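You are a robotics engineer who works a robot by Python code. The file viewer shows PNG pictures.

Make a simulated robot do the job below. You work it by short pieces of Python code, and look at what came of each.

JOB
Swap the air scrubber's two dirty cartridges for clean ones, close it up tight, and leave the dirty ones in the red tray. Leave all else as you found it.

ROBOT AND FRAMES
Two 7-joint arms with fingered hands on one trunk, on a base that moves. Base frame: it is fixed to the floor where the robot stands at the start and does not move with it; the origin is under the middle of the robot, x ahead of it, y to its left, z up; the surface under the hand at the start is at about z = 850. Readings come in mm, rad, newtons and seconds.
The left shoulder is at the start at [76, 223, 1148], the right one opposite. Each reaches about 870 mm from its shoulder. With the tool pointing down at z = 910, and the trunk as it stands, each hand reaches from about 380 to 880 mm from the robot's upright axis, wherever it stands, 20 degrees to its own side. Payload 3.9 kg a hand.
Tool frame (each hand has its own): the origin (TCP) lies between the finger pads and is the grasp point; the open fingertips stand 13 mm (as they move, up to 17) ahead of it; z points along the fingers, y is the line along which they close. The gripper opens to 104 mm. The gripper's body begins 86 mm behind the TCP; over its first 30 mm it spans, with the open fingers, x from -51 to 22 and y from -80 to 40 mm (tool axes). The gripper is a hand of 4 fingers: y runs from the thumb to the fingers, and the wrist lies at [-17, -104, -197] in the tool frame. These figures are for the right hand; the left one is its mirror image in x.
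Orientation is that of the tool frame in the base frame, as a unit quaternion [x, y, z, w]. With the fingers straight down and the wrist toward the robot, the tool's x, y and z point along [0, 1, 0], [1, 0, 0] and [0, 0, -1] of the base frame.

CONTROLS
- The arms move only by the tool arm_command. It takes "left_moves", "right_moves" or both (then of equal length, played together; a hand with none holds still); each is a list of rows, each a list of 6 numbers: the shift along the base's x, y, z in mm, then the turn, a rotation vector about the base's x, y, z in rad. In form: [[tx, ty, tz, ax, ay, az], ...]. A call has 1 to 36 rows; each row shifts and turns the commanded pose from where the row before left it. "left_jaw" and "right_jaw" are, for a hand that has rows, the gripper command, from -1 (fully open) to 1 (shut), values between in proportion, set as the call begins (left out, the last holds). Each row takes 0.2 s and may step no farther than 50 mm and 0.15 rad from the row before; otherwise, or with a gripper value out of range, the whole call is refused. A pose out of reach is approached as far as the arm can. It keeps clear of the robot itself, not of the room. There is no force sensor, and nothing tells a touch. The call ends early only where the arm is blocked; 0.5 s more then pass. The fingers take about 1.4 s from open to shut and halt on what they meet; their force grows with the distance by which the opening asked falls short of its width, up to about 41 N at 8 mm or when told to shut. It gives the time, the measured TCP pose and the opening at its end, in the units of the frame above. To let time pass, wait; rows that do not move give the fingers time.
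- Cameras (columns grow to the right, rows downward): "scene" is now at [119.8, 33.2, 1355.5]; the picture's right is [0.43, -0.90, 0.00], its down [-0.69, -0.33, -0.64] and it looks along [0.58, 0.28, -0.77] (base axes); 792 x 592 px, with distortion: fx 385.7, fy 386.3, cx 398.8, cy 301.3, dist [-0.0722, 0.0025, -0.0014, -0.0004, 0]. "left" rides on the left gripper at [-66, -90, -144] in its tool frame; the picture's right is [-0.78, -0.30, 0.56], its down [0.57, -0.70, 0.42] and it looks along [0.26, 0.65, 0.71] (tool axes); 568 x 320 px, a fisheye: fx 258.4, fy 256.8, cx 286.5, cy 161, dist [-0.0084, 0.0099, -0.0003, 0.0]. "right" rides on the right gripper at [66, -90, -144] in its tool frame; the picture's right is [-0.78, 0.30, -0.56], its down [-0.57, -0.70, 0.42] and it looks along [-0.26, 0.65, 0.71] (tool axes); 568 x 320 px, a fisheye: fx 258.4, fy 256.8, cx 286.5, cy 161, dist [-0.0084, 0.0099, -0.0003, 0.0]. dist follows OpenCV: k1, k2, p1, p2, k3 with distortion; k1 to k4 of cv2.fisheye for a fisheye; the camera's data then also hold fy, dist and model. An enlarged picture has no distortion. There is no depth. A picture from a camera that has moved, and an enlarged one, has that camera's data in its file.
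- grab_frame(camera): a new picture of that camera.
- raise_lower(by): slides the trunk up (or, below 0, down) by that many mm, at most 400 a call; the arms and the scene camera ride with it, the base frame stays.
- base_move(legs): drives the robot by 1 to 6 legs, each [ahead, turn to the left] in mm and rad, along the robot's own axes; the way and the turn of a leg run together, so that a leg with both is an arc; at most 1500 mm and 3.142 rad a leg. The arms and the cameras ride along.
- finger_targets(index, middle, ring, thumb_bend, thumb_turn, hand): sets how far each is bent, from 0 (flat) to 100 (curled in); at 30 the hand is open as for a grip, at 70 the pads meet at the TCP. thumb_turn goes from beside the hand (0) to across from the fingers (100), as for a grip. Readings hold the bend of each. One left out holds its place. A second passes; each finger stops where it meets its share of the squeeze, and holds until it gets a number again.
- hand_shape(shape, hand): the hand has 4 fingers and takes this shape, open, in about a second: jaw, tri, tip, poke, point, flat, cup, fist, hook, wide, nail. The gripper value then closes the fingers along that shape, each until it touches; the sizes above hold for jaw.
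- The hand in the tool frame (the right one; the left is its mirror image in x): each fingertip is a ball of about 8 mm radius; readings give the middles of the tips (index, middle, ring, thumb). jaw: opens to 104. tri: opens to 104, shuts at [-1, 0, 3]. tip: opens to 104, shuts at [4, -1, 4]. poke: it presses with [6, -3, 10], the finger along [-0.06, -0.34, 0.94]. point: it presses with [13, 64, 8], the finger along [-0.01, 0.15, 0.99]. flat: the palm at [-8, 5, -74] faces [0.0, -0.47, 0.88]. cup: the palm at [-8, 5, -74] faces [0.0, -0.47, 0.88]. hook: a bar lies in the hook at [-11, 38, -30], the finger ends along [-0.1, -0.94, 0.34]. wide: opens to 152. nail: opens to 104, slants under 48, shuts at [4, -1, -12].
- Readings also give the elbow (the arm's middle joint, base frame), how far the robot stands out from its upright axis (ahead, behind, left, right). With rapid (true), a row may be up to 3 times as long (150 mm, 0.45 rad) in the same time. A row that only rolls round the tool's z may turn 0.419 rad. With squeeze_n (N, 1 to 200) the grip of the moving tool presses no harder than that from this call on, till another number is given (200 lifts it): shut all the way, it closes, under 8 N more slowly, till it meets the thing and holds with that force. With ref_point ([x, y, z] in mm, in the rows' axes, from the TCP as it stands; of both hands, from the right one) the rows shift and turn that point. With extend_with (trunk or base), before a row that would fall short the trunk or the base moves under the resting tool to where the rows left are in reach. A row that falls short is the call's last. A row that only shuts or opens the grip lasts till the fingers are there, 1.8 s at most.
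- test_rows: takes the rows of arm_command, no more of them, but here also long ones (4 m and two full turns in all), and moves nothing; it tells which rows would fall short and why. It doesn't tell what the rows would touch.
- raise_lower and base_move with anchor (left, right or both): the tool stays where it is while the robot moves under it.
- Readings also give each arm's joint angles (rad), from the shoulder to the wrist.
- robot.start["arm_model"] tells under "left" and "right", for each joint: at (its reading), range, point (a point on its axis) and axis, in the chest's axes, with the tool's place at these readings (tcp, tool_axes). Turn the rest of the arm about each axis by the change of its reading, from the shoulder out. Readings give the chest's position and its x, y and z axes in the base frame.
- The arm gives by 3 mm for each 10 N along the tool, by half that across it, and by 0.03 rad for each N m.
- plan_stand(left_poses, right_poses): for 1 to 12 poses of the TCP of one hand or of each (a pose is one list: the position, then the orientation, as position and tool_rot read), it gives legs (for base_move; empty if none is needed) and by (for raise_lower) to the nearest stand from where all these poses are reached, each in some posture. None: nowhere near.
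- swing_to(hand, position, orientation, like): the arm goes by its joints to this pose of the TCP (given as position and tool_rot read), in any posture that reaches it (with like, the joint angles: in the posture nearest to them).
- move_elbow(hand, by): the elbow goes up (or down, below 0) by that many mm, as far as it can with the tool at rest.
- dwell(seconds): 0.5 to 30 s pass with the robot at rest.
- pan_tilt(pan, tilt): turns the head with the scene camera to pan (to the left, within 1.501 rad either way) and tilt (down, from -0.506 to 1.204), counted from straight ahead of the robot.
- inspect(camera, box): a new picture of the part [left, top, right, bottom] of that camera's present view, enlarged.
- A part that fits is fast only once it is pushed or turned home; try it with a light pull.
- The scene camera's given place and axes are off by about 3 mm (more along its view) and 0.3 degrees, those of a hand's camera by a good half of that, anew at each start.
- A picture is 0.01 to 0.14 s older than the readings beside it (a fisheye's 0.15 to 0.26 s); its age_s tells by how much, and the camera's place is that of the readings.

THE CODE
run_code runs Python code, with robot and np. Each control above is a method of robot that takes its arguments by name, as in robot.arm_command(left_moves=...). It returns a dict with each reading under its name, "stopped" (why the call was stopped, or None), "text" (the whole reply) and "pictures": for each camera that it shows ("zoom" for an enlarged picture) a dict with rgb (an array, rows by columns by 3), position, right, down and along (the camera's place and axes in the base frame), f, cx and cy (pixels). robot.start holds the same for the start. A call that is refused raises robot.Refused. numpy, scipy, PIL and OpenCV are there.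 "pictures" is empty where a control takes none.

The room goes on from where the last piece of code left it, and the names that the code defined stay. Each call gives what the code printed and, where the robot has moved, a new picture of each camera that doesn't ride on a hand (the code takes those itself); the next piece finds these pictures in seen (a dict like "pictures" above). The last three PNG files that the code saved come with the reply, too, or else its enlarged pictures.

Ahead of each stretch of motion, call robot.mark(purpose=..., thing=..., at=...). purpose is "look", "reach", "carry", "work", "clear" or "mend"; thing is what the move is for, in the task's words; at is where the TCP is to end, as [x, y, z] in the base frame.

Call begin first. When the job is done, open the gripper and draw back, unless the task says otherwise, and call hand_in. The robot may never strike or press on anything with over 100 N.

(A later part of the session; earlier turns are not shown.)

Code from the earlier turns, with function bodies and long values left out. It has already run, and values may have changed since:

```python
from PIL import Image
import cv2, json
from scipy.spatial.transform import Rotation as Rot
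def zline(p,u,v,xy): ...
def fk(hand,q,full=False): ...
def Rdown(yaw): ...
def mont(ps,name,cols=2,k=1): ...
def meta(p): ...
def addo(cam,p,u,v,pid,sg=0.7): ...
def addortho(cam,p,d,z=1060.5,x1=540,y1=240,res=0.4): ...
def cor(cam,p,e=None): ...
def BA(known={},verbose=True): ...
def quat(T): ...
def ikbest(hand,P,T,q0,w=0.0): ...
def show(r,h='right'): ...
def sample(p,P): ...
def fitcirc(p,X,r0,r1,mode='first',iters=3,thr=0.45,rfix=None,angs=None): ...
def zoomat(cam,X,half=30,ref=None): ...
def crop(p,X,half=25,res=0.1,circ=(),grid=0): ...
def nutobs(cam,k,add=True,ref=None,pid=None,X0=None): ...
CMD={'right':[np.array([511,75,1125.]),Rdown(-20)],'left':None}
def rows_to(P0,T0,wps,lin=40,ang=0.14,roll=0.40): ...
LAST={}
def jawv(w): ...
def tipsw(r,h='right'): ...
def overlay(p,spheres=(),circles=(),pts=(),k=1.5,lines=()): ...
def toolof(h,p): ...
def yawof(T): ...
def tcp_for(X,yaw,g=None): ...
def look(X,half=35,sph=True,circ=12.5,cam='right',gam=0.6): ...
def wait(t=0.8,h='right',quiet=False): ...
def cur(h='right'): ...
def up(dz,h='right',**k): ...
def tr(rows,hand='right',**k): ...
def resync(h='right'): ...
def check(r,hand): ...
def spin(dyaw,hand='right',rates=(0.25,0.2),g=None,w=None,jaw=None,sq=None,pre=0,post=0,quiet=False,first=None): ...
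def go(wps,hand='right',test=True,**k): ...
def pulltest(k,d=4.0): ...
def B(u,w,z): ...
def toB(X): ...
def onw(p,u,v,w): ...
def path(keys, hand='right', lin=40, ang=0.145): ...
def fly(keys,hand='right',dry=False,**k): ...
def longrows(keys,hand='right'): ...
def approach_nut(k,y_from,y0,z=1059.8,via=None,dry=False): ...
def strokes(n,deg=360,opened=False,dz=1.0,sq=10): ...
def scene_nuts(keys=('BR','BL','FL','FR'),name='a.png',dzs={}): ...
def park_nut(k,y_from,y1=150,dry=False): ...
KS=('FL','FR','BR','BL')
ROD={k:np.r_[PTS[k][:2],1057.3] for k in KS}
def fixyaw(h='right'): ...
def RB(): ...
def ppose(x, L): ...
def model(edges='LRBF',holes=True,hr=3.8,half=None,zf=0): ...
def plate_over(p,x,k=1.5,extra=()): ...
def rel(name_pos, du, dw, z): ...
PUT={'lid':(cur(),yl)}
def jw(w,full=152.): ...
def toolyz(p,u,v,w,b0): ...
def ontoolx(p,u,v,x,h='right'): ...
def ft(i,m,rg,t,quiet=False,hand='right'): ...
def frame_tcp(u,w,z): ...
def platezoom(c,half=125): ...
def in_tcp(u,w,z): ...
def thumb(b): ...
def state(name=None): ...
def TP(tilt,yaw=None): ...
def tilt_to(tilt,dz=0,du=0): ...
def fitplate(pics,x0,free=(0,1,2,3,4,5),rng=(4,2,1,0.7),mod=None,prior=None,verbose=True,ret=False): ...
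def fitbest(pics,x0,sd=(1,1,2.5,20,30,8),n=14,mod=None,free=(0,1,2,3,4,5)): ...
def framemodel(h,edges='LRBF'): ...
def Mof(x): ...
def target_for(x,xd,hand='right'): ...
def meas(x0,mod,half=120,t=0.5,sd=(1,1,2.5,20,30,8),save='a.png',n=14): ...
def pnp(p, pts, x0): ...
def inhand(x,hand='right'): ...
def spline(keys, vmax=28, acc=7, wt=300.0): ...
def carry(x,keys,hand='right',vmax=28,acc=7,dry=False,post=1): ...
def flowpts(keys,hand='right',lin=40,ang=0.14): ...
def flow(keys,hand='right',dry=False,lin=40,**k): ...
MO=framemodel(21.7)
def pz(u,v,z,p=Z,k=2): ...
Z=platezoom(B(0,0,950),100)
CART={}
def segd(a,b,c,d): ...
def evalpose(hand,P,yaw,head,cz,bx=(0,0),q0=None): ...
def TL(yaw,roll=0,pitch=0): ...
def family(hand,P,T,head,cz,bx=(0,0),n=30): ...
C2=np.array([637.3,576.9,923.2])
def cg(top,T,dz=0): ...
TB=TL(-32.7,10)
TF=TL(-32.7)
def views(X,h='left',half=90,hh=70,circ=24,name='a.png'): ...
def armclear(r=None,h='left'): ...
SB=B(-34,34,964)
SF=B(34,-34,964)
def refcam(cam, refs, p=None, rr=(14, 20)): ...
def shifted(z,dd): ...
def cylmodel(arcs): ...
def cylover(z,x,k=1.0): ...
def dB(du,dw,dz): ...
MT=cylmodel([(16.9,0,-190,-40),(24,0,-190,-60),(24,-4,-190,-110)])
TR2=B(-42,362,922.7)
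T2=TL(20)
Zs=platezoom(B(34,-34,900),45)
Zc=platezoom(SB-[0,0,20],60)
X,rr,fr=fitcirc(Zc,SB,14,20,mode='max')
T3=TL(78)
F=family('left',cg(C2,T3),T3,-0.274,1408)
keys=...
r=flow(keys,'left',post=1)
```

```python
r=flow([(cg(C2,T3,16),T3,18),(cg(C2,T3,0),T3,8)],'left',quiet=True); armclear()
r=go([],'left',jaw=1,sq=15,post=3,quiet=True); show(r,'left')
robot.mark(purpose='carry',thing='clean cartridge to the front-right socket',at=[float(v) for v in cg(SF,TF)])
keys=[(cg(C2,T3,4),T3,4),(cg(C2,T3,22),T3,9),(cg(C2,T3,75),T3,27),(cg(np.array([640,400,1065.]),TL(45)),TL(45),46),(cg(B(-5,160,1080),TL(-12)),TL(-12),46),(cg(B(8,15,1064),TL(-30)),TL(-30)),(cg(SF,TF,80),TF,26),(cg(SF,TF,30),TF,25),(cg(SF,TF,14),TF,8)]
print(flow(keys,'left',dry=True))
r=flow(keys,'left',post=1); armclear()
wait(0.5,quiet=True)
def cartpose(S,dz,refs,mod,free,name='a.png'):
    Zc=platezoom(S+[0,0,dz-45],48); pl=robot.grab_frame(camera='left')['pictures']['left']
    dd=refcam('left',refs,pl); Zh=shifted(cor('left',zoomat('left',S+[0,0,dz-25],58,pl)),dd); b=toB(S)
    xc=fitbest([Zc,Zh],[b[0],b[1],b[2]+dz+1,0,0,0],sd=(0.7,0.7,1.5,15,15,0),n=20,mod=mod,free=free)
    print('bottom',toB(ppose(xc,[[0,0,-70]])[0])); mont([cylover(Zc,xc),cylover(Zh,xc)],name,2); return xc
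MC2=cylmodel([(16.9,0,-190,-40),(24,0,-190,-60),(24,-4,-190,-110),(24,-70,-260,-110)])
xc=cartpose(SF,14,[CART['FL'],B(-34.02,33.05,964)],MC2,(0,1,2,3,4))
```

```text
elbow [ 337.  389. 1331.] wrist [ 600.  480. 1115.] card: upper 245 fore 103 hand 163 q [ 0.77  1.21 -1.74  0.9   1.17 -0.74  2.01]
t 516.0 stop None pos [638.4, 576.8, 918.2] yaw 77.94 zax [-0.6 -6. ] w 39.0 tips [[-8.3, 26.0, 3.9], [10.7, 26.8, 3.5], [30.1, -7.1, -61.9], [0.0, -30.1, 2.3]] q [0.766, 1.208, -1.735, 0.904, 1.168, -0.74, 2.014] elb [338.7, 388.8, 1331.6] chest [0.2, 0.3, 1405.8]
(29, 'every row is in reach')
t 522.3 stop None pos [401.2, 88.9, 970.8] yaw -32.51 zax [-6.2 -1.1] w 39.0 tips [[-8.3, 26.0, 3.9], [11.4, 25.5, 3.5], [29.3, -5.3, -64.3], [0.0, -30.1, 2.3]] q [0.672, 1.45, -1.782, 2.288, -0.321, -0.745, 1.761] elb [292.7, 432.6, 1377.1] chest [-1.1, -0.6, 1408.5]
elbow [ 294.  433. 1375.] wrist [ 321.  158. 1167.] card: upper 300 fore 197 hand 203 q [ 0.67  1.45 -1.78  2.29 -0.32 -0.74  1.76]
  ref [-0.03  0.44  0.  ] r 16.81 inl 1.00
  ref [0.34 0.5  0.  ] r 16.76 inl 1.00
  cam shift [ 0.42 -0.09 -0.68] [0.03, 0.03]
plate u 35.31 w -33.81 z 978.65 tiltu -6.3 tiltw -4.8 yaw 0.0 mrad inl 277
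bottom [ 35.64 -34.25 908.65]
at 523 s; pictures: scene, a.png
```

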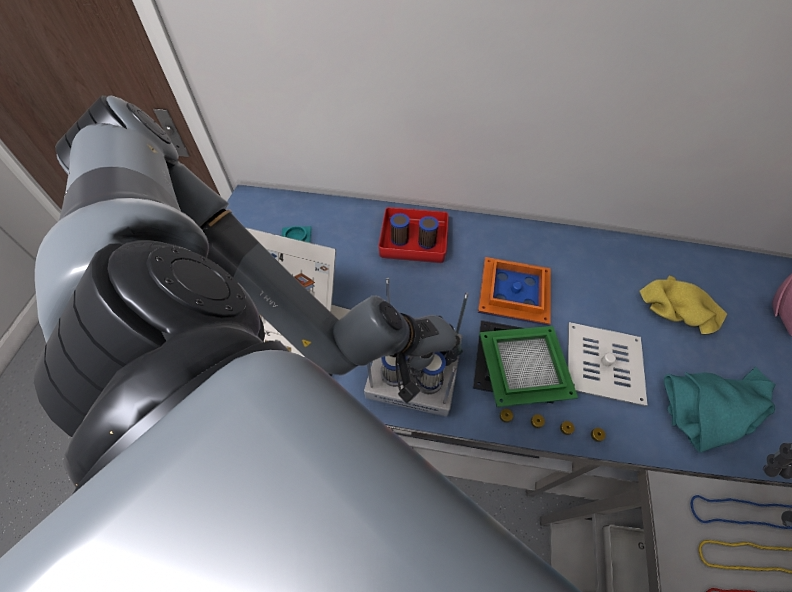

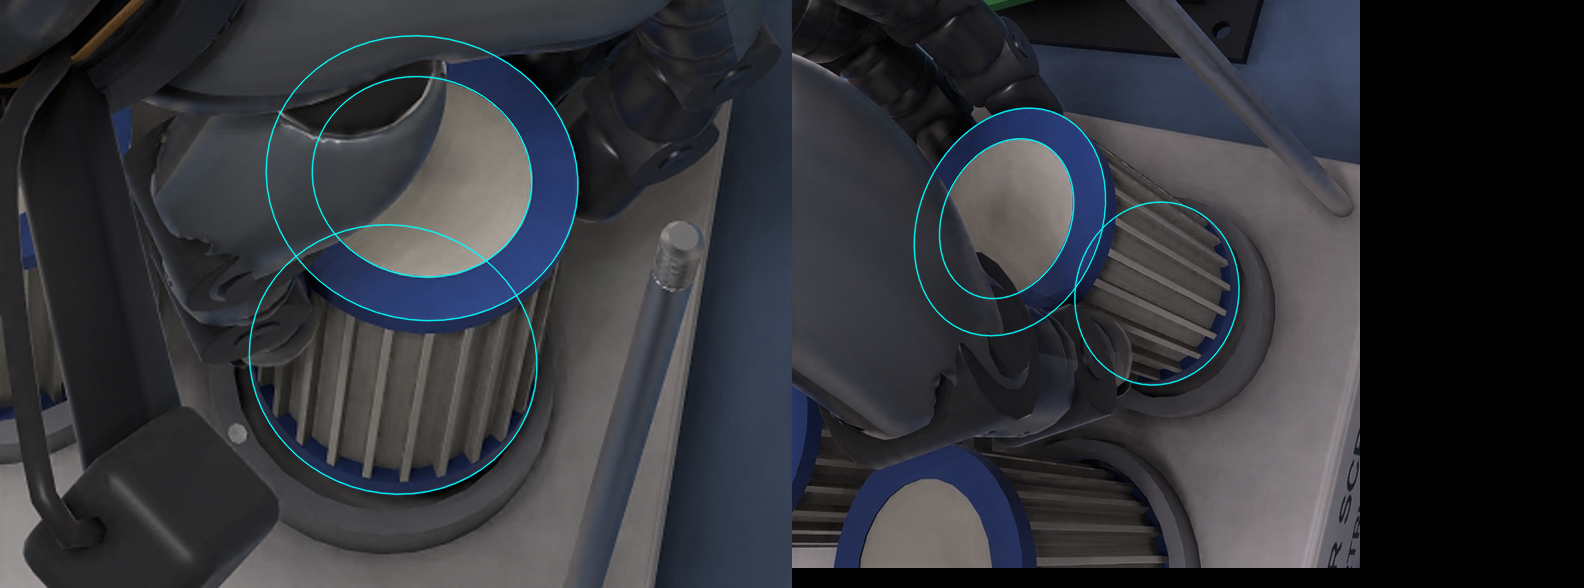

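```python
P=cur('left')
robot.mark(purpose='work',thing='clean cartridge into the front-right socket',at=[float(v) for v in P+dB(-1.5,0.1,-16)])
r=go([(P+dB(-1.5,0.1,-2),None,3),(P+dB(-1.5,0.1,-16),None,3.5)],'left',post=1)
wait(0.5,quiet=True)
xc=cartpose(SF,0,[CART['FL'],B(-34.02,33.05,964)],MT,(0,1,2))
```

```text
t 524.1 stop None pos [400.8, 88.9, 956.0] yaw -32.51 zax [-6.2 -1.1] w 38.9 tips [[-8.3, 26.0, 3.9], [11.4, 25.5, 3.5], [30.5, -3.9, -63.8], [-1.2, -29.8, 3.0]] q [0.642, 1.415, -1.773, 2.236, -0.353, -0.735, 1.782] elb [292.9, 433.9, 1367.7] chest [-1.3, -0.6, 1408.6]
  ref [1.15 0.79 0.  ] r 16.93 inl 1.00
  ref [2.02 1.03 0.  ] r 16.85 inl 1.00
  cam shift [-0.11  0.04 -1.55] [0.04, 0.05]
plate u 33.95 w -33.78 z 964.20 tiltu 0.0 tiltw 0.0 yaw 0.0 mrad inl 194
bottom [ 33.95 -33.78 894.2 ]
at 525 s; pictures: scene, a.png
```

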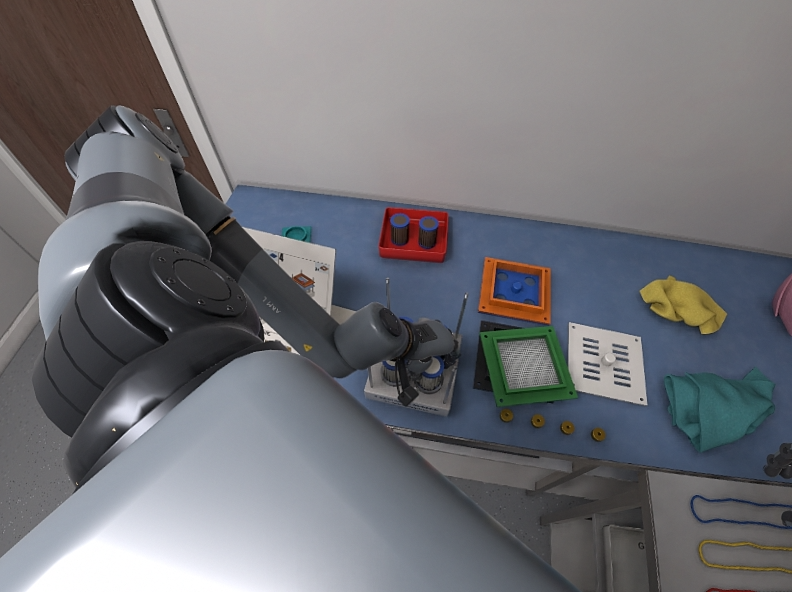

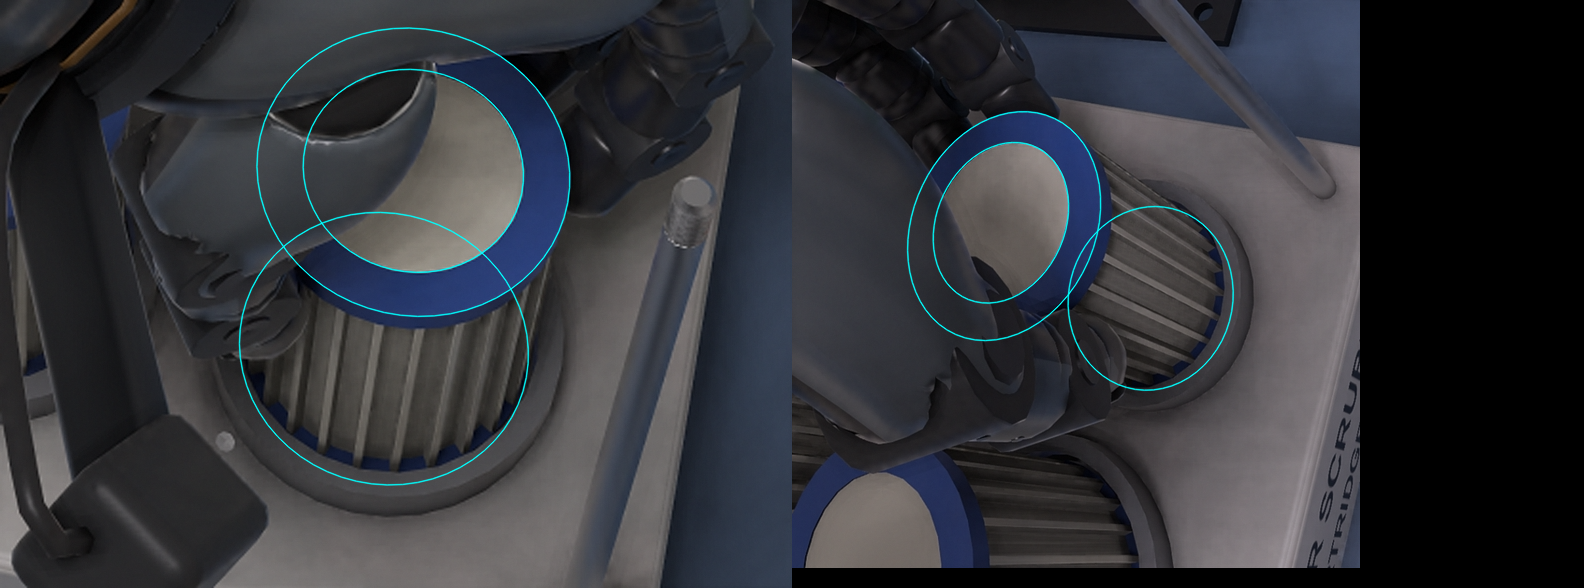

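```python
robot.mark(purpose='clear',thing='clean cartridge, front right',at=[545.,230.,1210.])
r=go([],'left',w=62,post=1,quiet=True)
keys=[(cg(SF,TF,12),TF,8),(cg(SF,TF,45),TF,18),(cg(B(18,-12,1062),TL(-30)),TL(-30),30),(np.array([500,175,1140.]),TL(-20)),(np.array([545,230,1210.]),TL(-12))]
print(flow(keys,'left',dry=True))
r=flow(keys,'left'); armclear()
robot.mark(purpose='reach',thing='blue plate knob',at=[float(v) for v in PUT['blue'][0]])
r=robot.base_move(legs=[[0,0.69]]); LAST['r']=r; print(r['stopped'],r['robot x, y, heading'],r['left_position'],r['left_elbow'],r['right_position'])
r=robot.pan_tilt(pan=-0.23,tilt=1.0); LAST['r']=r
r=wait(0.5); resync('right')
for n,X0 in dict(FL=CART['FL'],BR=CART['BR'],BL=SB,FR=SF).items():
    Zc=platezoom(X0-[0,0,20],60); X,rr,fr=fitcirc(Zc,X0,14,20,mode='max'); print(n,toB(X),X-X0,rr,fr)
xb=meas(PUT['blue'][2],MO,t=0,save=None); Zb=LAST['Z']
mont([platezoom(B(0,0,950),110),plate_over(Zb,xb,k=1,extra=[(B(xb[0],xb[1],854.3),10.6),(B(xb[0],xb[1],873),9)])],'a.png',2)
```

```text
(13, 'every row is in reach')
t 531.9 stop None pos [544.9, 229.7, 1210.5] yaw -12.02 zax [-5.9 -2.2] w 62.3 tips [[-10.0, 37.6, 4.7], [11.3, 39.0, 4.1], [30.0, -6.8, -53.7], [0.6, -39.5, 3.4]] q [0.101, 0.38, 0.293, 2.36, 0.442, -1.859, 0.14] elb [218.0, 290.3, 1144.4] chest [-0.6, -0.4, 1407.6]
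elbow [ 214.  289. 1147.] wrist [ 447.  268. 1408.] card: upper 249 fore 209 hand 148 q [ 0.1   0.38  0.29  2.36  0.44 -1.86  0.14]
None [1.0, -0.3, 0.428] [272.0, 524.7, 1210.1] [-22.8, 356.1, 1147.8] [495.2, -72.4, 1160.6]
t 536.5 stop None pos [495.1, -72.0, 1160.7] yaw 53.89 zax [-3.8  1.2] w 36.2 tips [[8.8, 25.7, 4.4], [-12.0, 26.1, 4.1], [-29.8, -6.9, -53.9], [0.3, -26.8, 2.6]] q [-0.021, 2.272, -0.536, 2.508, 0.668, -0.127, 1.127] elb [274.6, -372.4, 1585.2] chest [-0.2, 0.1, 1407.6]
resync [ 494.14  -71.42 1160.24] 53.891030072173365 [-3.8   1.24] spread [0.46 0.36 0.31]
FL [-34.83 -33.85 964.  ] [-0.04  0.09  0.  ] 16.840993543421373 1.0
BR [ 33.99  34.02 964.  ] [-0.04  0.04  0.  ] 16.825632104435904 1.0
BL [-34.17  33.26 964.  ] [-0.76  0.    0.  ] 16.814619503693596 1.0
FR [ 33.69 -33.87 964.  ] [0.06 0.33 0.  ] 16.823267504810484 1.0
plate u 197.04 w 258.99 z 858.21 tiltu -18.4 tiltw -4.5 yaw 4.8 mrad inl 336
at 536 s; pictures: scene, a.png
```

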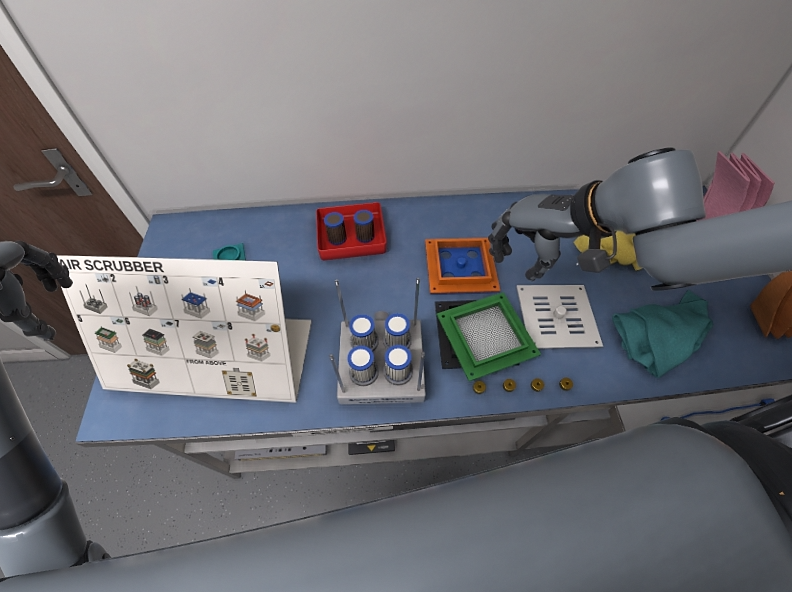

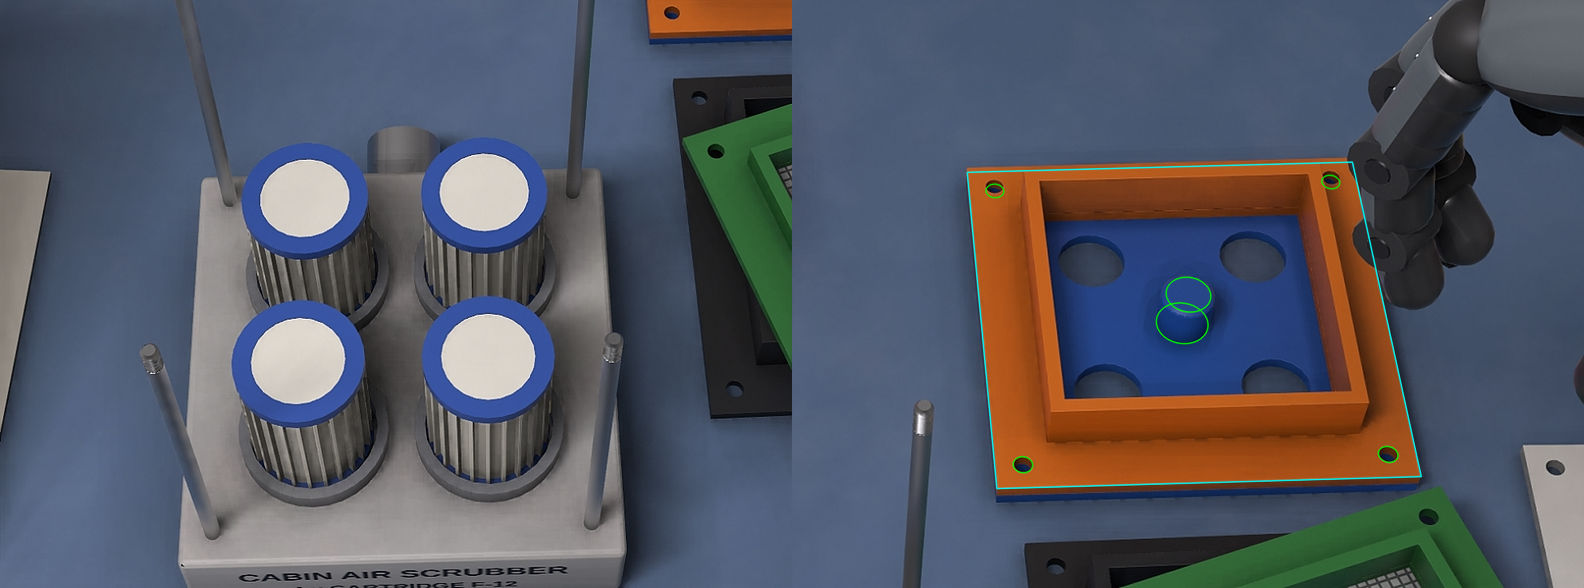

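```python
Zb=platezoom(B(197,259,868),105)
x0=[196.9,259.7,859,0,0,8]
xf=fitbest(Zb,x0,mod=model(),free=(0,1,2,5),sd=(1,1,1.5,0,0,6)); 
for h in (21,21.5,22,22.5,23):
    print(h,end=' '); fitbest(Zb,xf,mod=framemodel(h),free=(0,1,2,5),n=3,sd=(.3,.3,.5,0,0,2))
zb=xf[2]-4.6
Hs=[]
for a,b in [(-1,1),(1,1)]:
    X,rr,fr=fitcirc(Zb,ppose(xf,[[34*a,34*b,-4.6]])[0],11,17,angs=np.r_[np.arange(-110,-60,4),np.arange(60,300,4)],mode='max'); print('hole',toB(X)-toB(ppose(xf,[[34*a,34*b,-4.6]])[0]),rr,fr)
X,rr,fr=fitcirc(Zb,ppose(xf,[[0,0,-4.6]])[0],7,14,angs=np.arange(100,260,5)); print('knob',toB(X)-xf[:3],rr,fr)
Image.fromarray(plate_over(Zb,xf,k=2,extra=[(X,rr)])).save('a.png')
```

```text
plate u 196.87 w 259.77 z 858.67 tiltu 0.0 tiltw 0.0 yaw 8.4 mrad inl 293
21 plate u 196.83 w 259.63 z 858.79 tiltu 0.0 tiltw 0.0 yaw 8.3 mrad inl 403
21.5 plate u 196.81 w 259.58 z 858.81 tiltu 0.0 tiltw 0.0 yaw 8.3 mrad inl 323
22 plate u 196.77 w 259.55 z 858.90 tiltu 0.0 tiltw 0.0 yaw 8.4 mrad inl 375
22.5 plate u 196.79 w 259.56 z 858.85 tiltu 0.0 tiltw 0.0 yaw 8.3 mrad inl 307
23 plate u 196.81 w 259.63 z 858.80 tiltu 0.0 tiltw 0.0 yaw 8.4 mrad inl 311
hole [ 0.1  -0.36  0.  ] 13.875709618538485 0.958904109589041
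hole [ 0.09 -0.35  0.  ] 13.89968131111456 1.0
knob [ 0.55  0.99 -4.6 ] 11.206074406018708 0.84375
at 536 s; pictures: a.png
```

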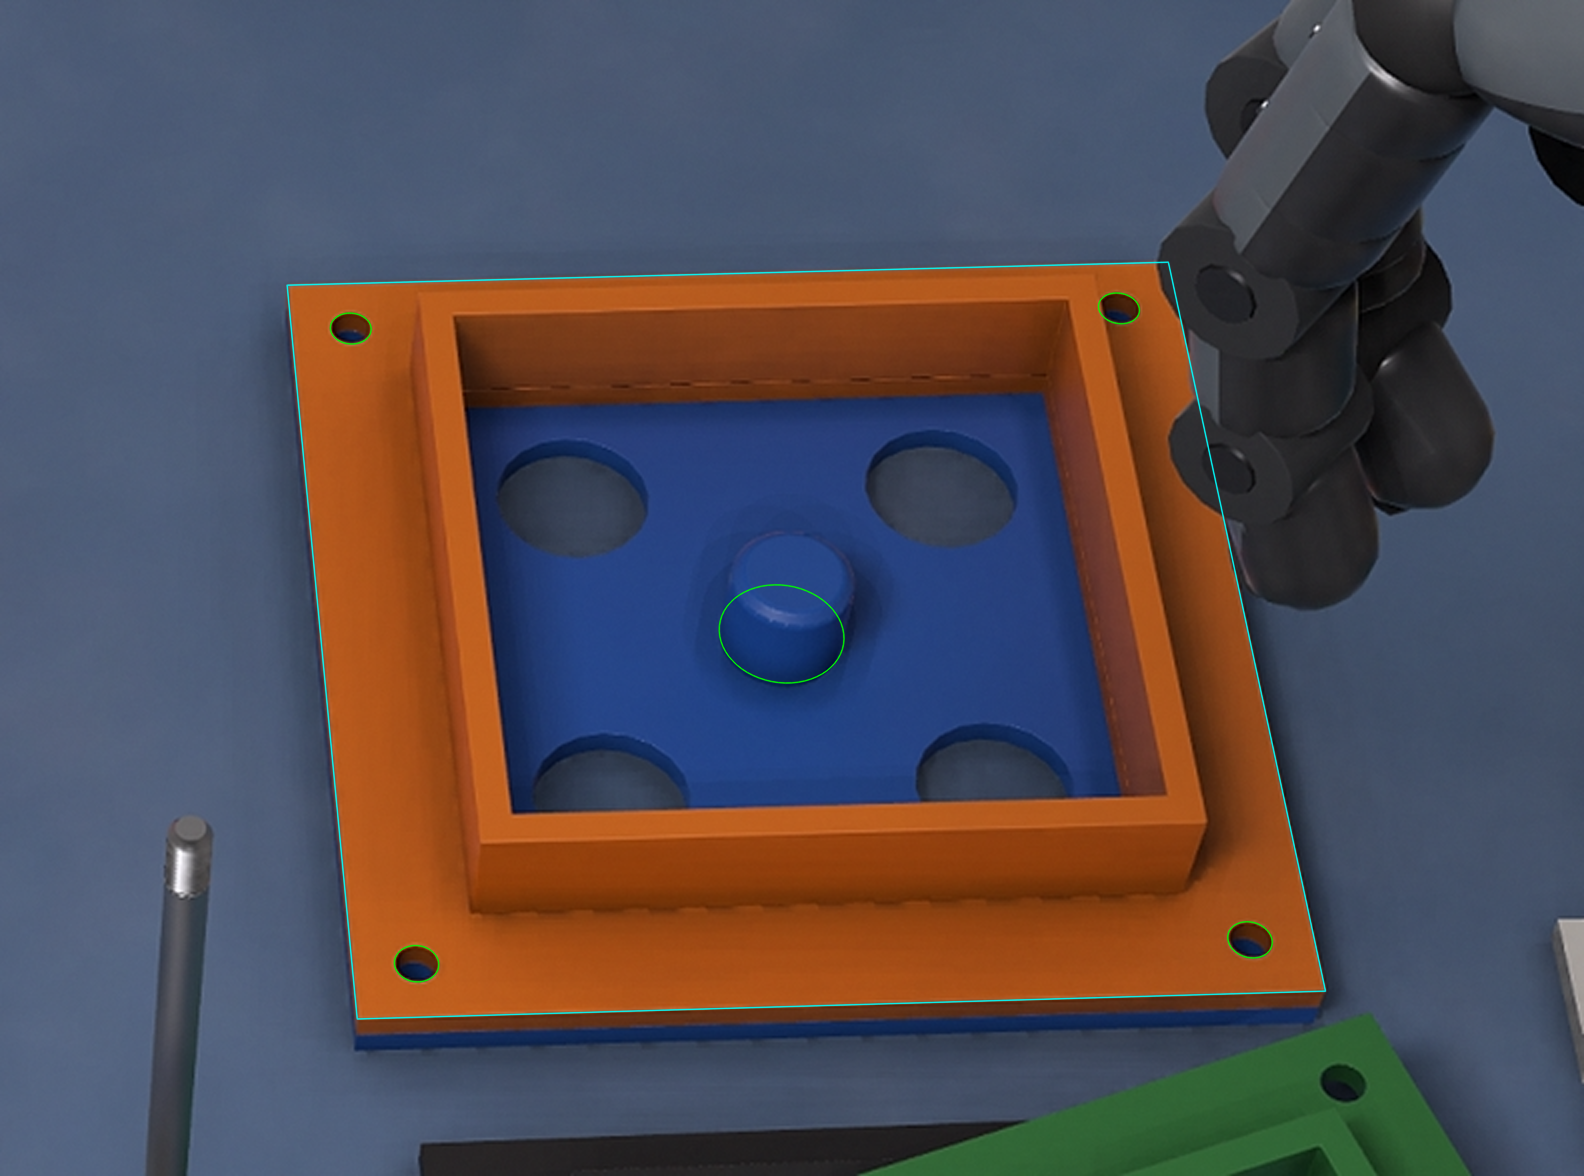

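```python
MO=framemodel(21); xb=xf.copy()
KB=B(196.9,259.5,866.5); YK=41.5
keys=[(tcp_for(KB+[-60,-18,130],47),47),(tcp_for(KB+[0,0,50],YK),YK,35),(tcp_for(KB+[0,0,22],YK),YK,16),(tcp_for(KB,YK),YK,8)]
print(flow(keys,dry=True))
robot.mark(purpose='reach',thing='blue plate knob',at=[float(x) for x in tcp_for(KB,YK)])
r=flow(keys,w=36,post=1)
wait(0.5,quiet=True); state()
Z=platezoom(B(197,259,868),60)
mont([overlay(Z,[(t,8) for t in tipsw(LAST['r'])],k=1),cv2.resize(look(B(196.9,259.5,872.7),50,circ=10.6),None,fx=0.66,fy=0.66)],'a.png',2)
```

```text
(14, 'right hand would fall short: row 3, 4, 5, 6, 7, 8, 9, 10, 11, 12, 13, 14 (row 3: joint 1 at its end (1 is at the shoulder); short by 16.0 mm and 0.0 rad; another posture of the arm reaches the last pose; with extend_with the robot looks for a place from which the rows are in reach)')
Traceback (most recent call last):
  File "code133", line 6, in <module>
    r=flow(keys,w=36,post=1)
  File "code94", line 21, in flow
    return go(w,hand,ang=0.15,**k)
  File "code37", line 30, in go
    if bad is not None: raise RuntimeError(t)
                        ^^^^^^^^^^^^^^^^^^^^^
RuntimeError: right hand would fall short: row 3, 4, 5, 6, 7, 8, 9, 10, 11, 12, 13, 14 (row 3: joint 1 at its end (1 is at the shoulder); short by 16.0 mm and 0.0 rad; another posture of the arm reaches the last pose; with extend_with the robot looks for a place from which the rows are in reach)
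right fingertips at the last pose, as now bent (base frame): [[733.0, 18.0, 862.0], [747.0, 3.0, 862.0], [734.0, -33.0, 921.0], [700.0, -24.0, 863.0]]
at 536 s; pictures: scene
```

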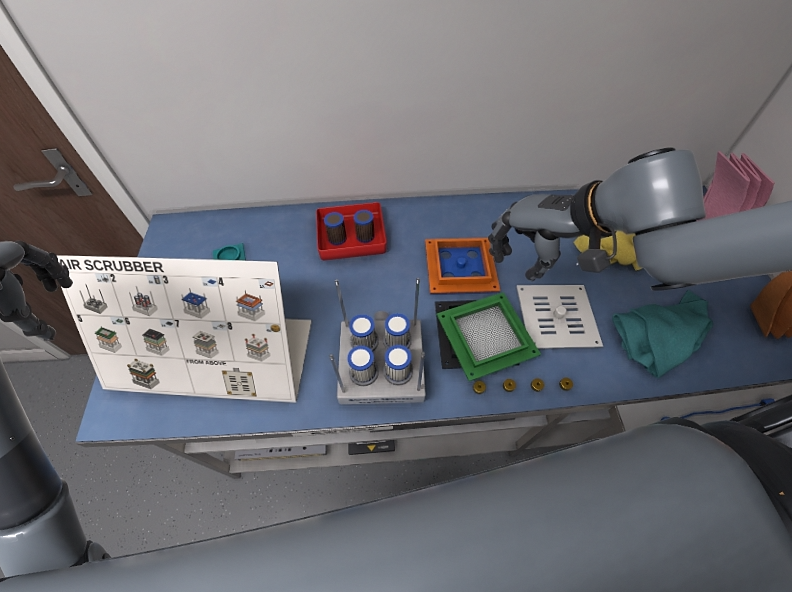

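```python
r=LAST['r']; A=np.array(r['chest axes']).T; o=np.array(r['chest position']); q0=np.array(r['right_joint angles'])
Pt=tcp_for(KB+[-10,-3,95],YK); Tt=Rdown(YK)
q1,e,m=ikbest('right',A.T@(Pt-o),A.T@Tt,np.array([0.5,1.1,-1.0,1.2,0.4,0.5,1.0])); print(q1,e,m)
for s_ in np.linspace(0,1,9):
    P,T,pts,_=fk('right',q0+(q1-q0)*s_,True); print(toB(A@P+o).round(0),(A@T)[:,2].round(2),(A@pts[3]+o).round(0))
```

```text
[ 0.64  1.01 -1.05  1.44  0.9  -0.55  0.44] 3.0338235511554154e-05 1.0720768421254703
[ 212.   22. 1161.] [-0. -0. -1.] [ 274. -374. 1582.]
[ 241.   80. 1166.] [ 0.08  0.05 -1.  ] [ 280. -399. 1544.]
[ 268.  127. 1159.] [ 0.14  0.07 -0.99] [ 290. -414. 1502.]
[ 289.  164. 1141.] [ 0.16  0.09 -0.98] [ 304. -420. 1459.]
[ 298.  194. 1111.] [ 0.16  0.09 -0.98] [ 320. -415. 1417.]
[ 293.  216. 1075.] [ 0.13  0.08 -0.99] [ 339. -400. 1377.]
[ 273.  233. 1035.] [ 0.09  0.07 -0.99] [ 358. -375. 1341.]
[240. 243. 996.] [ 0.05  0.04 -1.  ] [ 376. -342. 1311.]
[197. 248. 962.] [-0. -0. -1.] [ 392. -301. 1287.]
at 536 s; pictures: none, as the robot has not moved
```

```python
robot.mark(purpose='reach',thing='blue plate knob',at=[float(x) for x in tcp_for(KB,YK)])
r=robot.swing_to(hand='right',position=[float(v) for v in Pt],orientation=[float(v) for v in Rot.from_matrix(Tt).as_quat()],like=[float(v) for v in q1]); LAST['r']=r; show(r)
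CMD['right']=[Pt.copy(),Tt.copy()]; check(r,'right')
keys=[(tcp_for(KB+[0,0,48],YK),YK,26),(tcp_for(KB+[0,0,22],YK),YK,16),(tcp_for(KB,YK),YK,8)]
r=flow(keys,post=1)
wait(0.5,quiet=True); state()
Z=platezoom(B(197,259,868),60)
mont([overlay(Z,[(t,8) for t in tipsw(LAST['r'])],k=1),cv2.resize(look(B(196.9,259.5,872.7),50,circ=10.6),None,fx=0.66,fy=0.66)],'a.png',2)
```

```text
t 539.3 stop None pos [709.3, -9.0, 962.6] yaw 41.23 zax [0.8 1.8] w 36.2 tips [[8.8, 25.7, 4.4], [-12.0, 26.1, 4.1], [-29.8, -6.9, -53.9], [0.3, -26.8, 2.6]] q [0.623, 1.004, -1.037, 1.447, 0.894, -0.555, 0.44] elb [389.9, -300.7, 1288.7] chest [-0.3, -0.1, 1407.5]
t 541.1 stop None pos [720.8, -5.5, 867.2] yaw 41.23 zax [2.6 1. ] w 35.8 tips [[8.8, 25.7, 4.4], [-12.0, 26.1, 4.1], [-29.8, -6.9, -53.9], [0.3, -26.8, 2.6]] q [0.653, 0.757, -1.117, 1.045, 0.993, -0.379, 0.25] elb [392.3, -241.8, 1243.7] chest [0.4, 1.8, 1406.3]
[56.0, 56.0, 95.0, 56.0, 100.0] [[175.77 277.15 862.86]
 [193.79 287.55 863.18]
 [225.35 267.12 921.11]
 [208.61 235.3  864.53]] tcp [195.91 258.89 867.2 ] cmd [195.84 258.11 866.5 ]
cam tcp [196.57 259.75 867.78] cam in cmd frame [  65.43  -89.94 -145.6 ]
tool [721.78  -6.27 867.78] yaw 41.38 [2.07 1.35] cmd [720.02  -5.91 866.5 ]
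at 542 s; pictures: scene, a.png
```

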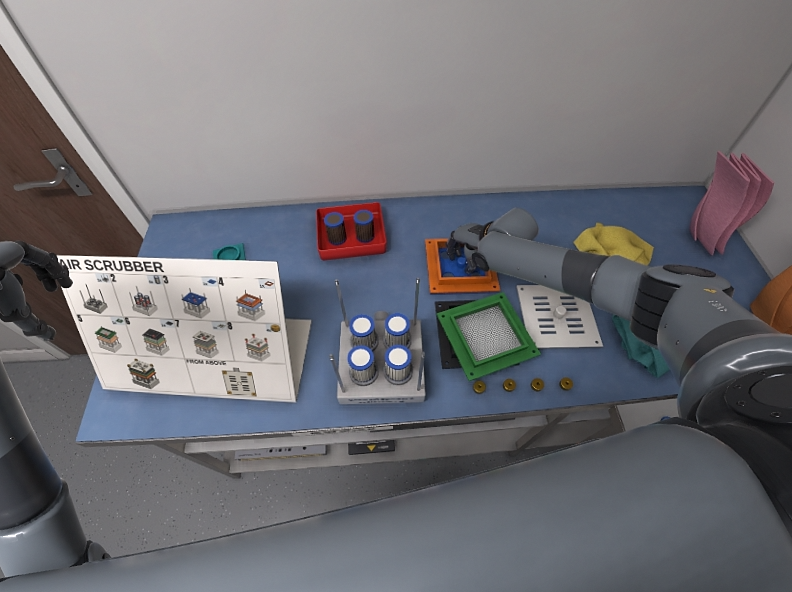

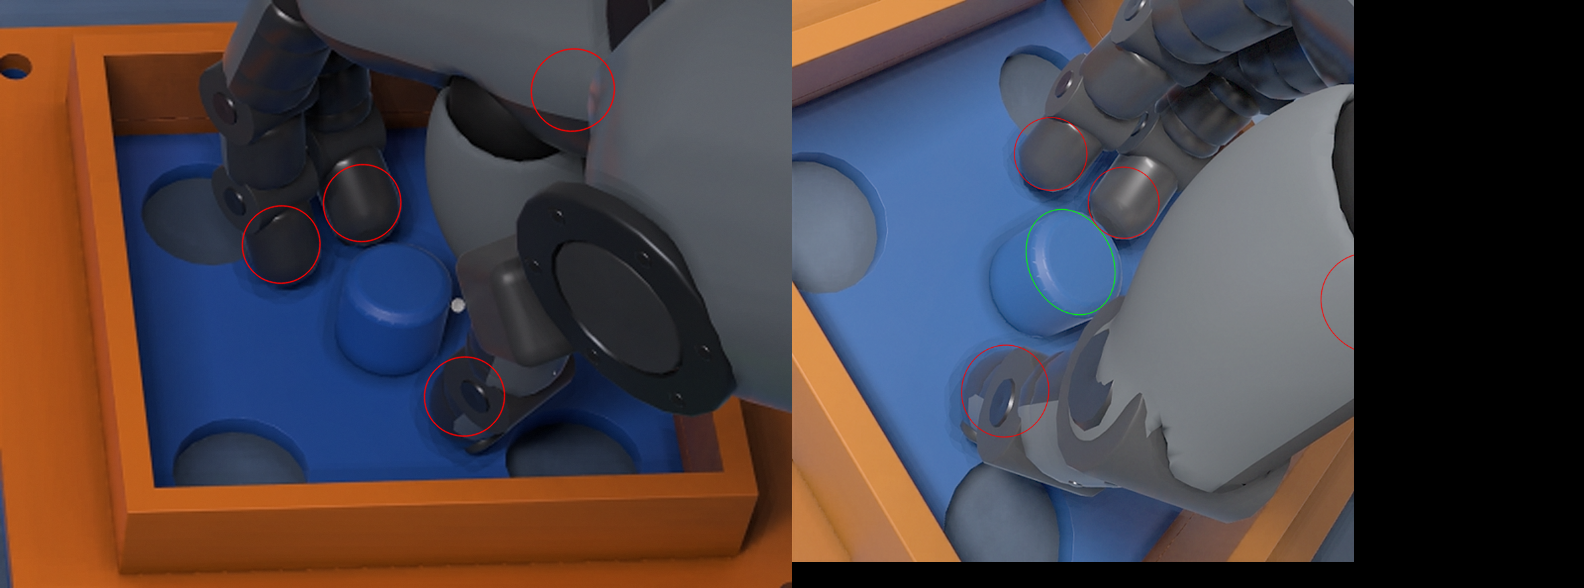

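```python
RT={}
ims=[]
for k in KS:
    X0=np.r_[ROD[k][:2],1057.3]; Zr=platezoom(X0,45)
    X,rr,fr=fitcirc(Zr,X0,1.2,2.7,mode='max'); RT[k]=X; print(k,toB(X0),toB(X),rr,fr); ims.append(crop(Zr,X0,8,0.05,[(X,rr)]))
mont(ims,'b.png',4)
r=go([],jaw=1,sq=25,post=4,quiet=True); print(r['right_gripper_width'],r['right_fingertips'],r['time_s'])
x=np.array([196.9,259.7,858.8,0,0,8-1571.])
keys=[[197,259.7,868,0,0,-1563],[196,255,990,0,0,-1490],[176,188,1086,0,0,-860],[60,40,1092,0,0,-160],[0,0,1086,0,0,0],[0,0,1074,0,0,0]]
print(carry(x,keys,dry=True,vmax=34))
robot.mark(purpose='carry',thing='blue plate with the orange frame onto the rods',at=[float(v) for v in target_for(x,[0,0,973.5,0,0,0])[0]])
r=carry(x,keys,vmax=34)
x=meas([0,0,1073,0,0,0],MO,sd=(2,2,2.5,20,20,25),n=30); state(); print(LAST['r']['right_fingertips'])
x_=fitbest(LAST['Z'],x,mod=model(),sd=(.5,.5,1,8,8,3))
```

```text
FL [ -72.11  -72.25 1057.3 ] [ -72.24  -71.82 1057.3 ] 1.9732492603786524 0.9222222222222223
FR [  72.07  -71.66 1057.3 ] [  71.91  -71.69 1057.3 ] 2.1173161627223136 0.8850574712643678
BR [  72.12   71.71 1057.3 ] [  71.97   72.45 1057.3 ] 1.9625055226624701 1.0
BL [ -72.07   72.2  1057.3 ] [ -72.24   72.3  1057.3 ] 1.9699853035447463 1.0
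13.2 [[7.2, 14.3, 3.7], [-10.9, 13.4, 4.7], [-30.0, -7.2, -55.6], [-0.1, -16.5, 3.2]] 542.9
(27, 'every row is in reach')
plate u 0.18 w 0.56 z 1072.52 tiltu 40.1 tiltw -15.8 yaw 11.8 mrad inl 362
[66.0, 66.0, 100.0, 64.0, 100.0] [[  -3.97  -14.93 1078.66]
 [ -13.08    2.65 1078.95]
 [  -6.04   27.58 1146.66]
 [  16.66    7.   1079.63]] tcp [   3.41   -1.47 1082.5 ] cmd [   1.58   -1.07 1081.7 ]
cam tcp [  -0.66   -1.06 1080.59] cam in cmd frame [  65.6   -88.57 -143.6 ]
[[8.3, 12.9, 3.9], [-11.5, 12.5, 3.6], [-30.0, -5.3, -64.2], [-1.1, -15.7, 2.8]]
plate u 0.22 w 0.63 z 1072.42 tiltu 39.7 tiltw -14.3 yaw 12.3 mrad inl 280
at 549 s; pictures: scene, b.png, a.png
```

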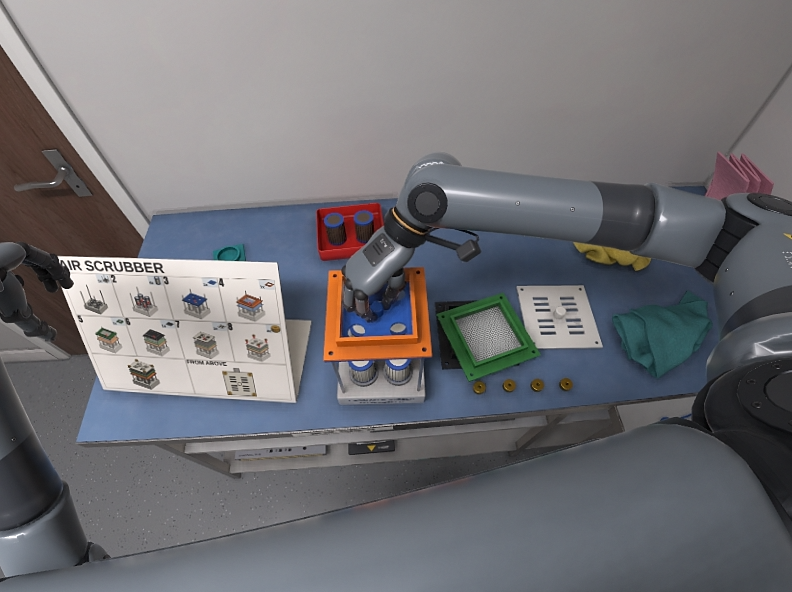

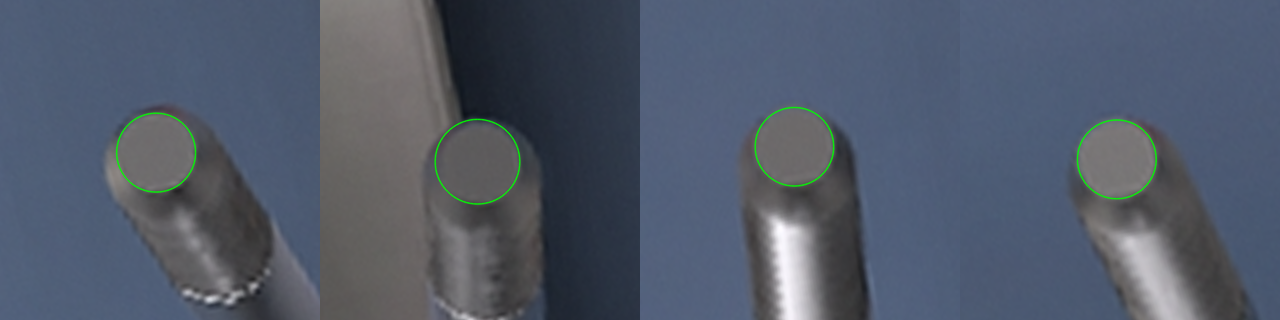

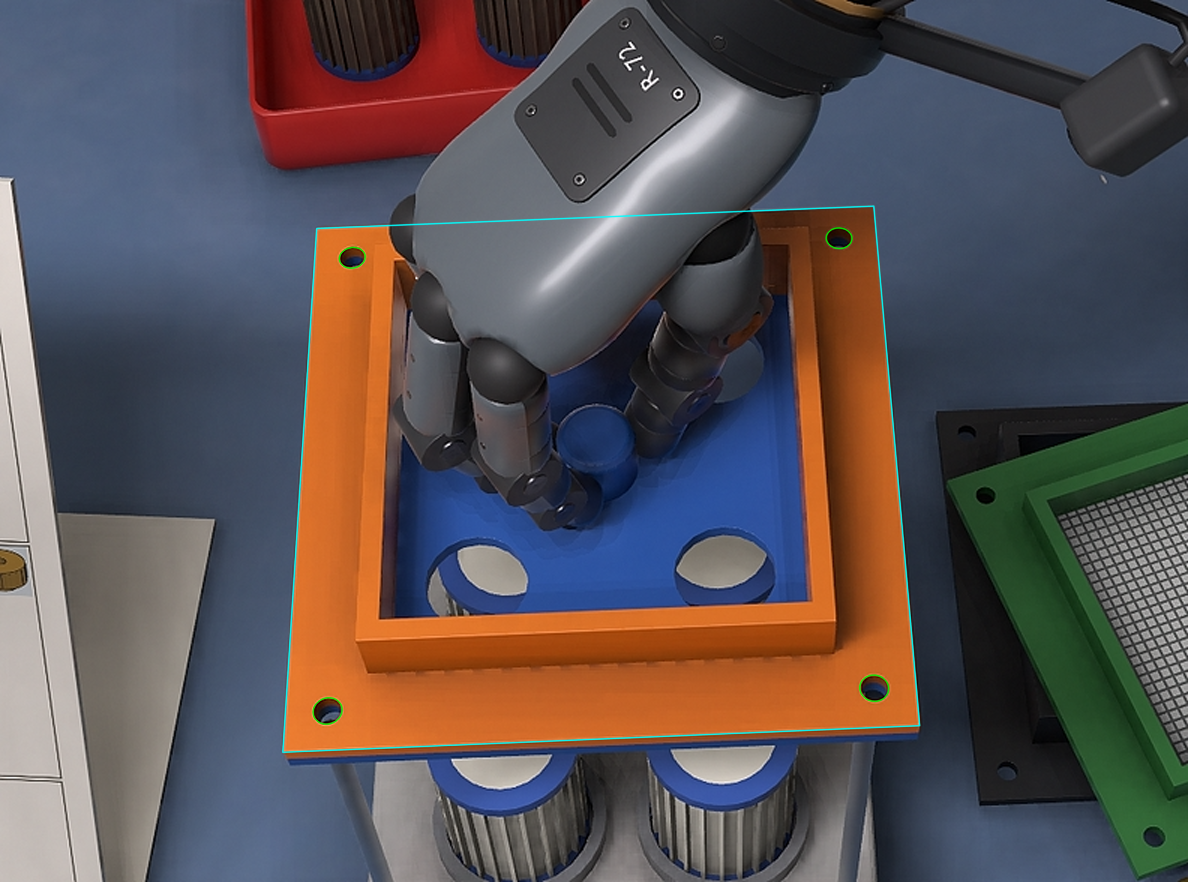

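```python
XT=np.array([-0.3,0.3,0,0,0,0.7])
def tgt(z): t=XT.copy(); t[2]=z; return t
r=carry(x,[tgt(1070)],vmax=6,acc=4)
x=meas(tgt(1070),MO,sd=(1,1,1.5,12,12,8),n=20)
x_=fitbest(LAST['Z'],x,mod=model(),sd=(.5,.5,1,8,8,3))
```

```text
plate u 0.14 w 0.26 z 1069.71 tiltu 2.6 tiltw 4.0 yaw -17.9 mrad inl 368
plate u 0.17 w 0.35 z 1069.59 tiltu 2.1 tiltw 5.5 yaw -17.6 mrad inl 283
at 551 s; pictures: scene, a.png
```

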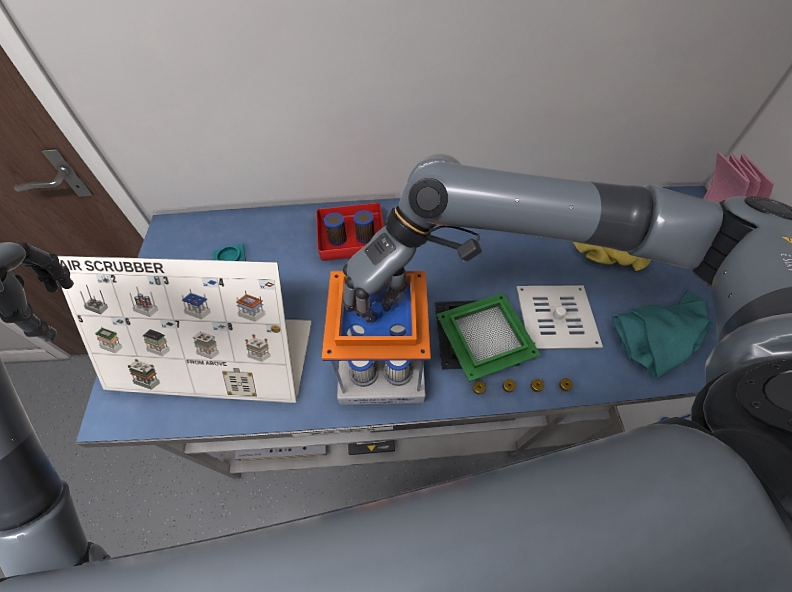

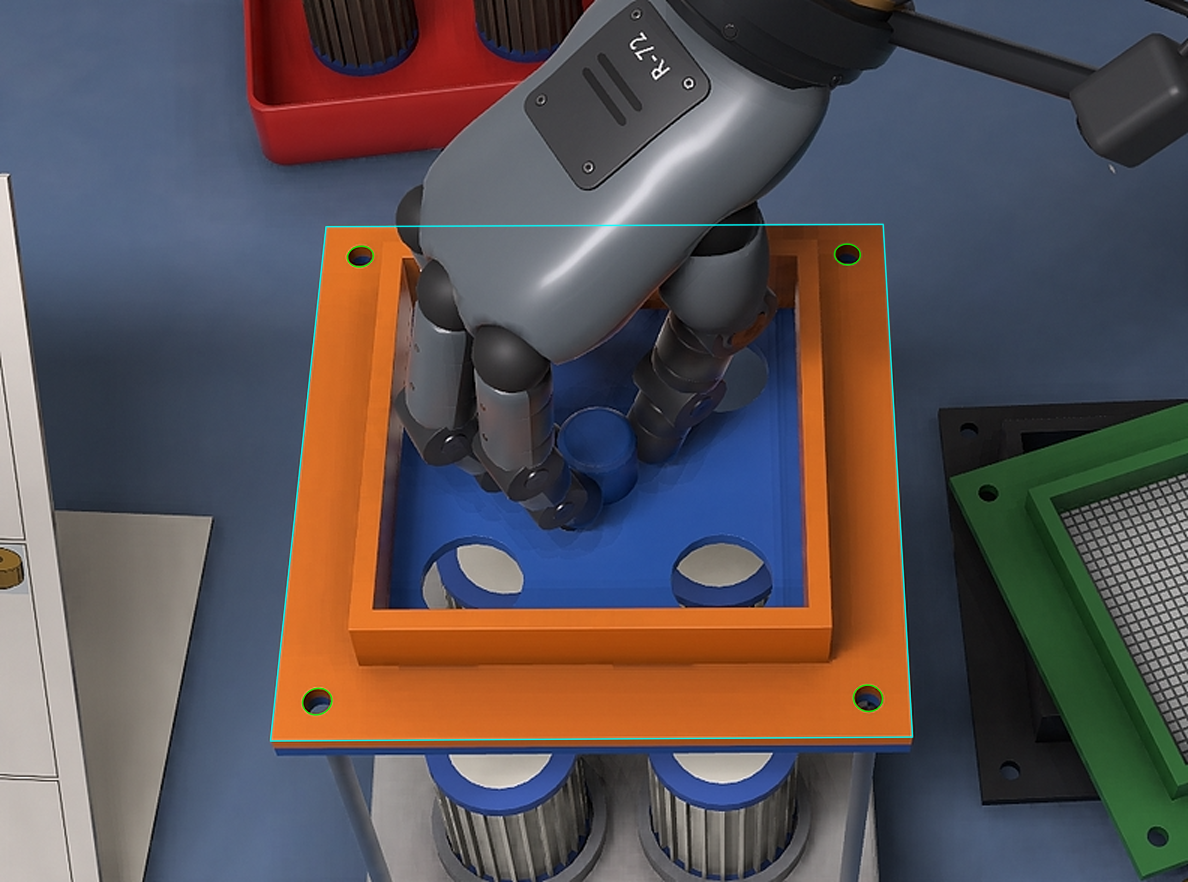

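```python
x=meas(x,MO,sd=(.5,.5,1,8,8,8),n=10,save=None); show(LAST['r'])
r=carry(x,[tgt(1068.5)],vmax=6,acc=4)
x=meas(tgt(1068.5),MO,sd=(1,1,1.5,12,12,10),n=20); show(LAST['r'])
```

```text
plate u 0.03 w 0.31 z 1069.76 tiltu 2.5 tiltw 3.3 yaw -18.0 mrad inl 373
t 551.5 stop None pos [427.0, 128.7, 1079.6] yaw 130.21 zax [-43.2   7.6] w 10.0 tips [[8.3, 12.9, 3.9], [-11.5, 12.5, 3.6], [-30.0, -4.6, -63.7], [-0.5, -16.1, 2.3]] q [0.84, 1.014, -1.031, 2.025, 1.747, -1.066, -0.874] elb [418.3, -280.8, 1324.7] chest [0.2, 1.0, 1409.7]
plate u 0.40 w 0.04 z 1068.41 tiltu 2.1 tiltw -6.4 yaw -4.6 mrad inl 368
t 552.9 stop None pos [424.5, 129.1, 1078.8] yaw 131.20 zax [-40.5  -0.3] w 10.0 tips [[8.3, 12.9, 3.9], [-11.5, 12.5, 3.6], [-30.0, -4.6, -63.7], [-0.5, -16.1, 2.3]] q [0.845, 1.005, -1.035, 2.014, 1.749, -1.08, -0.883] elb [423.2, -276.9, 1326.9] chest [0.3, 1.0, 1409.7]
at 553 s; pictures: scene, a.png
```

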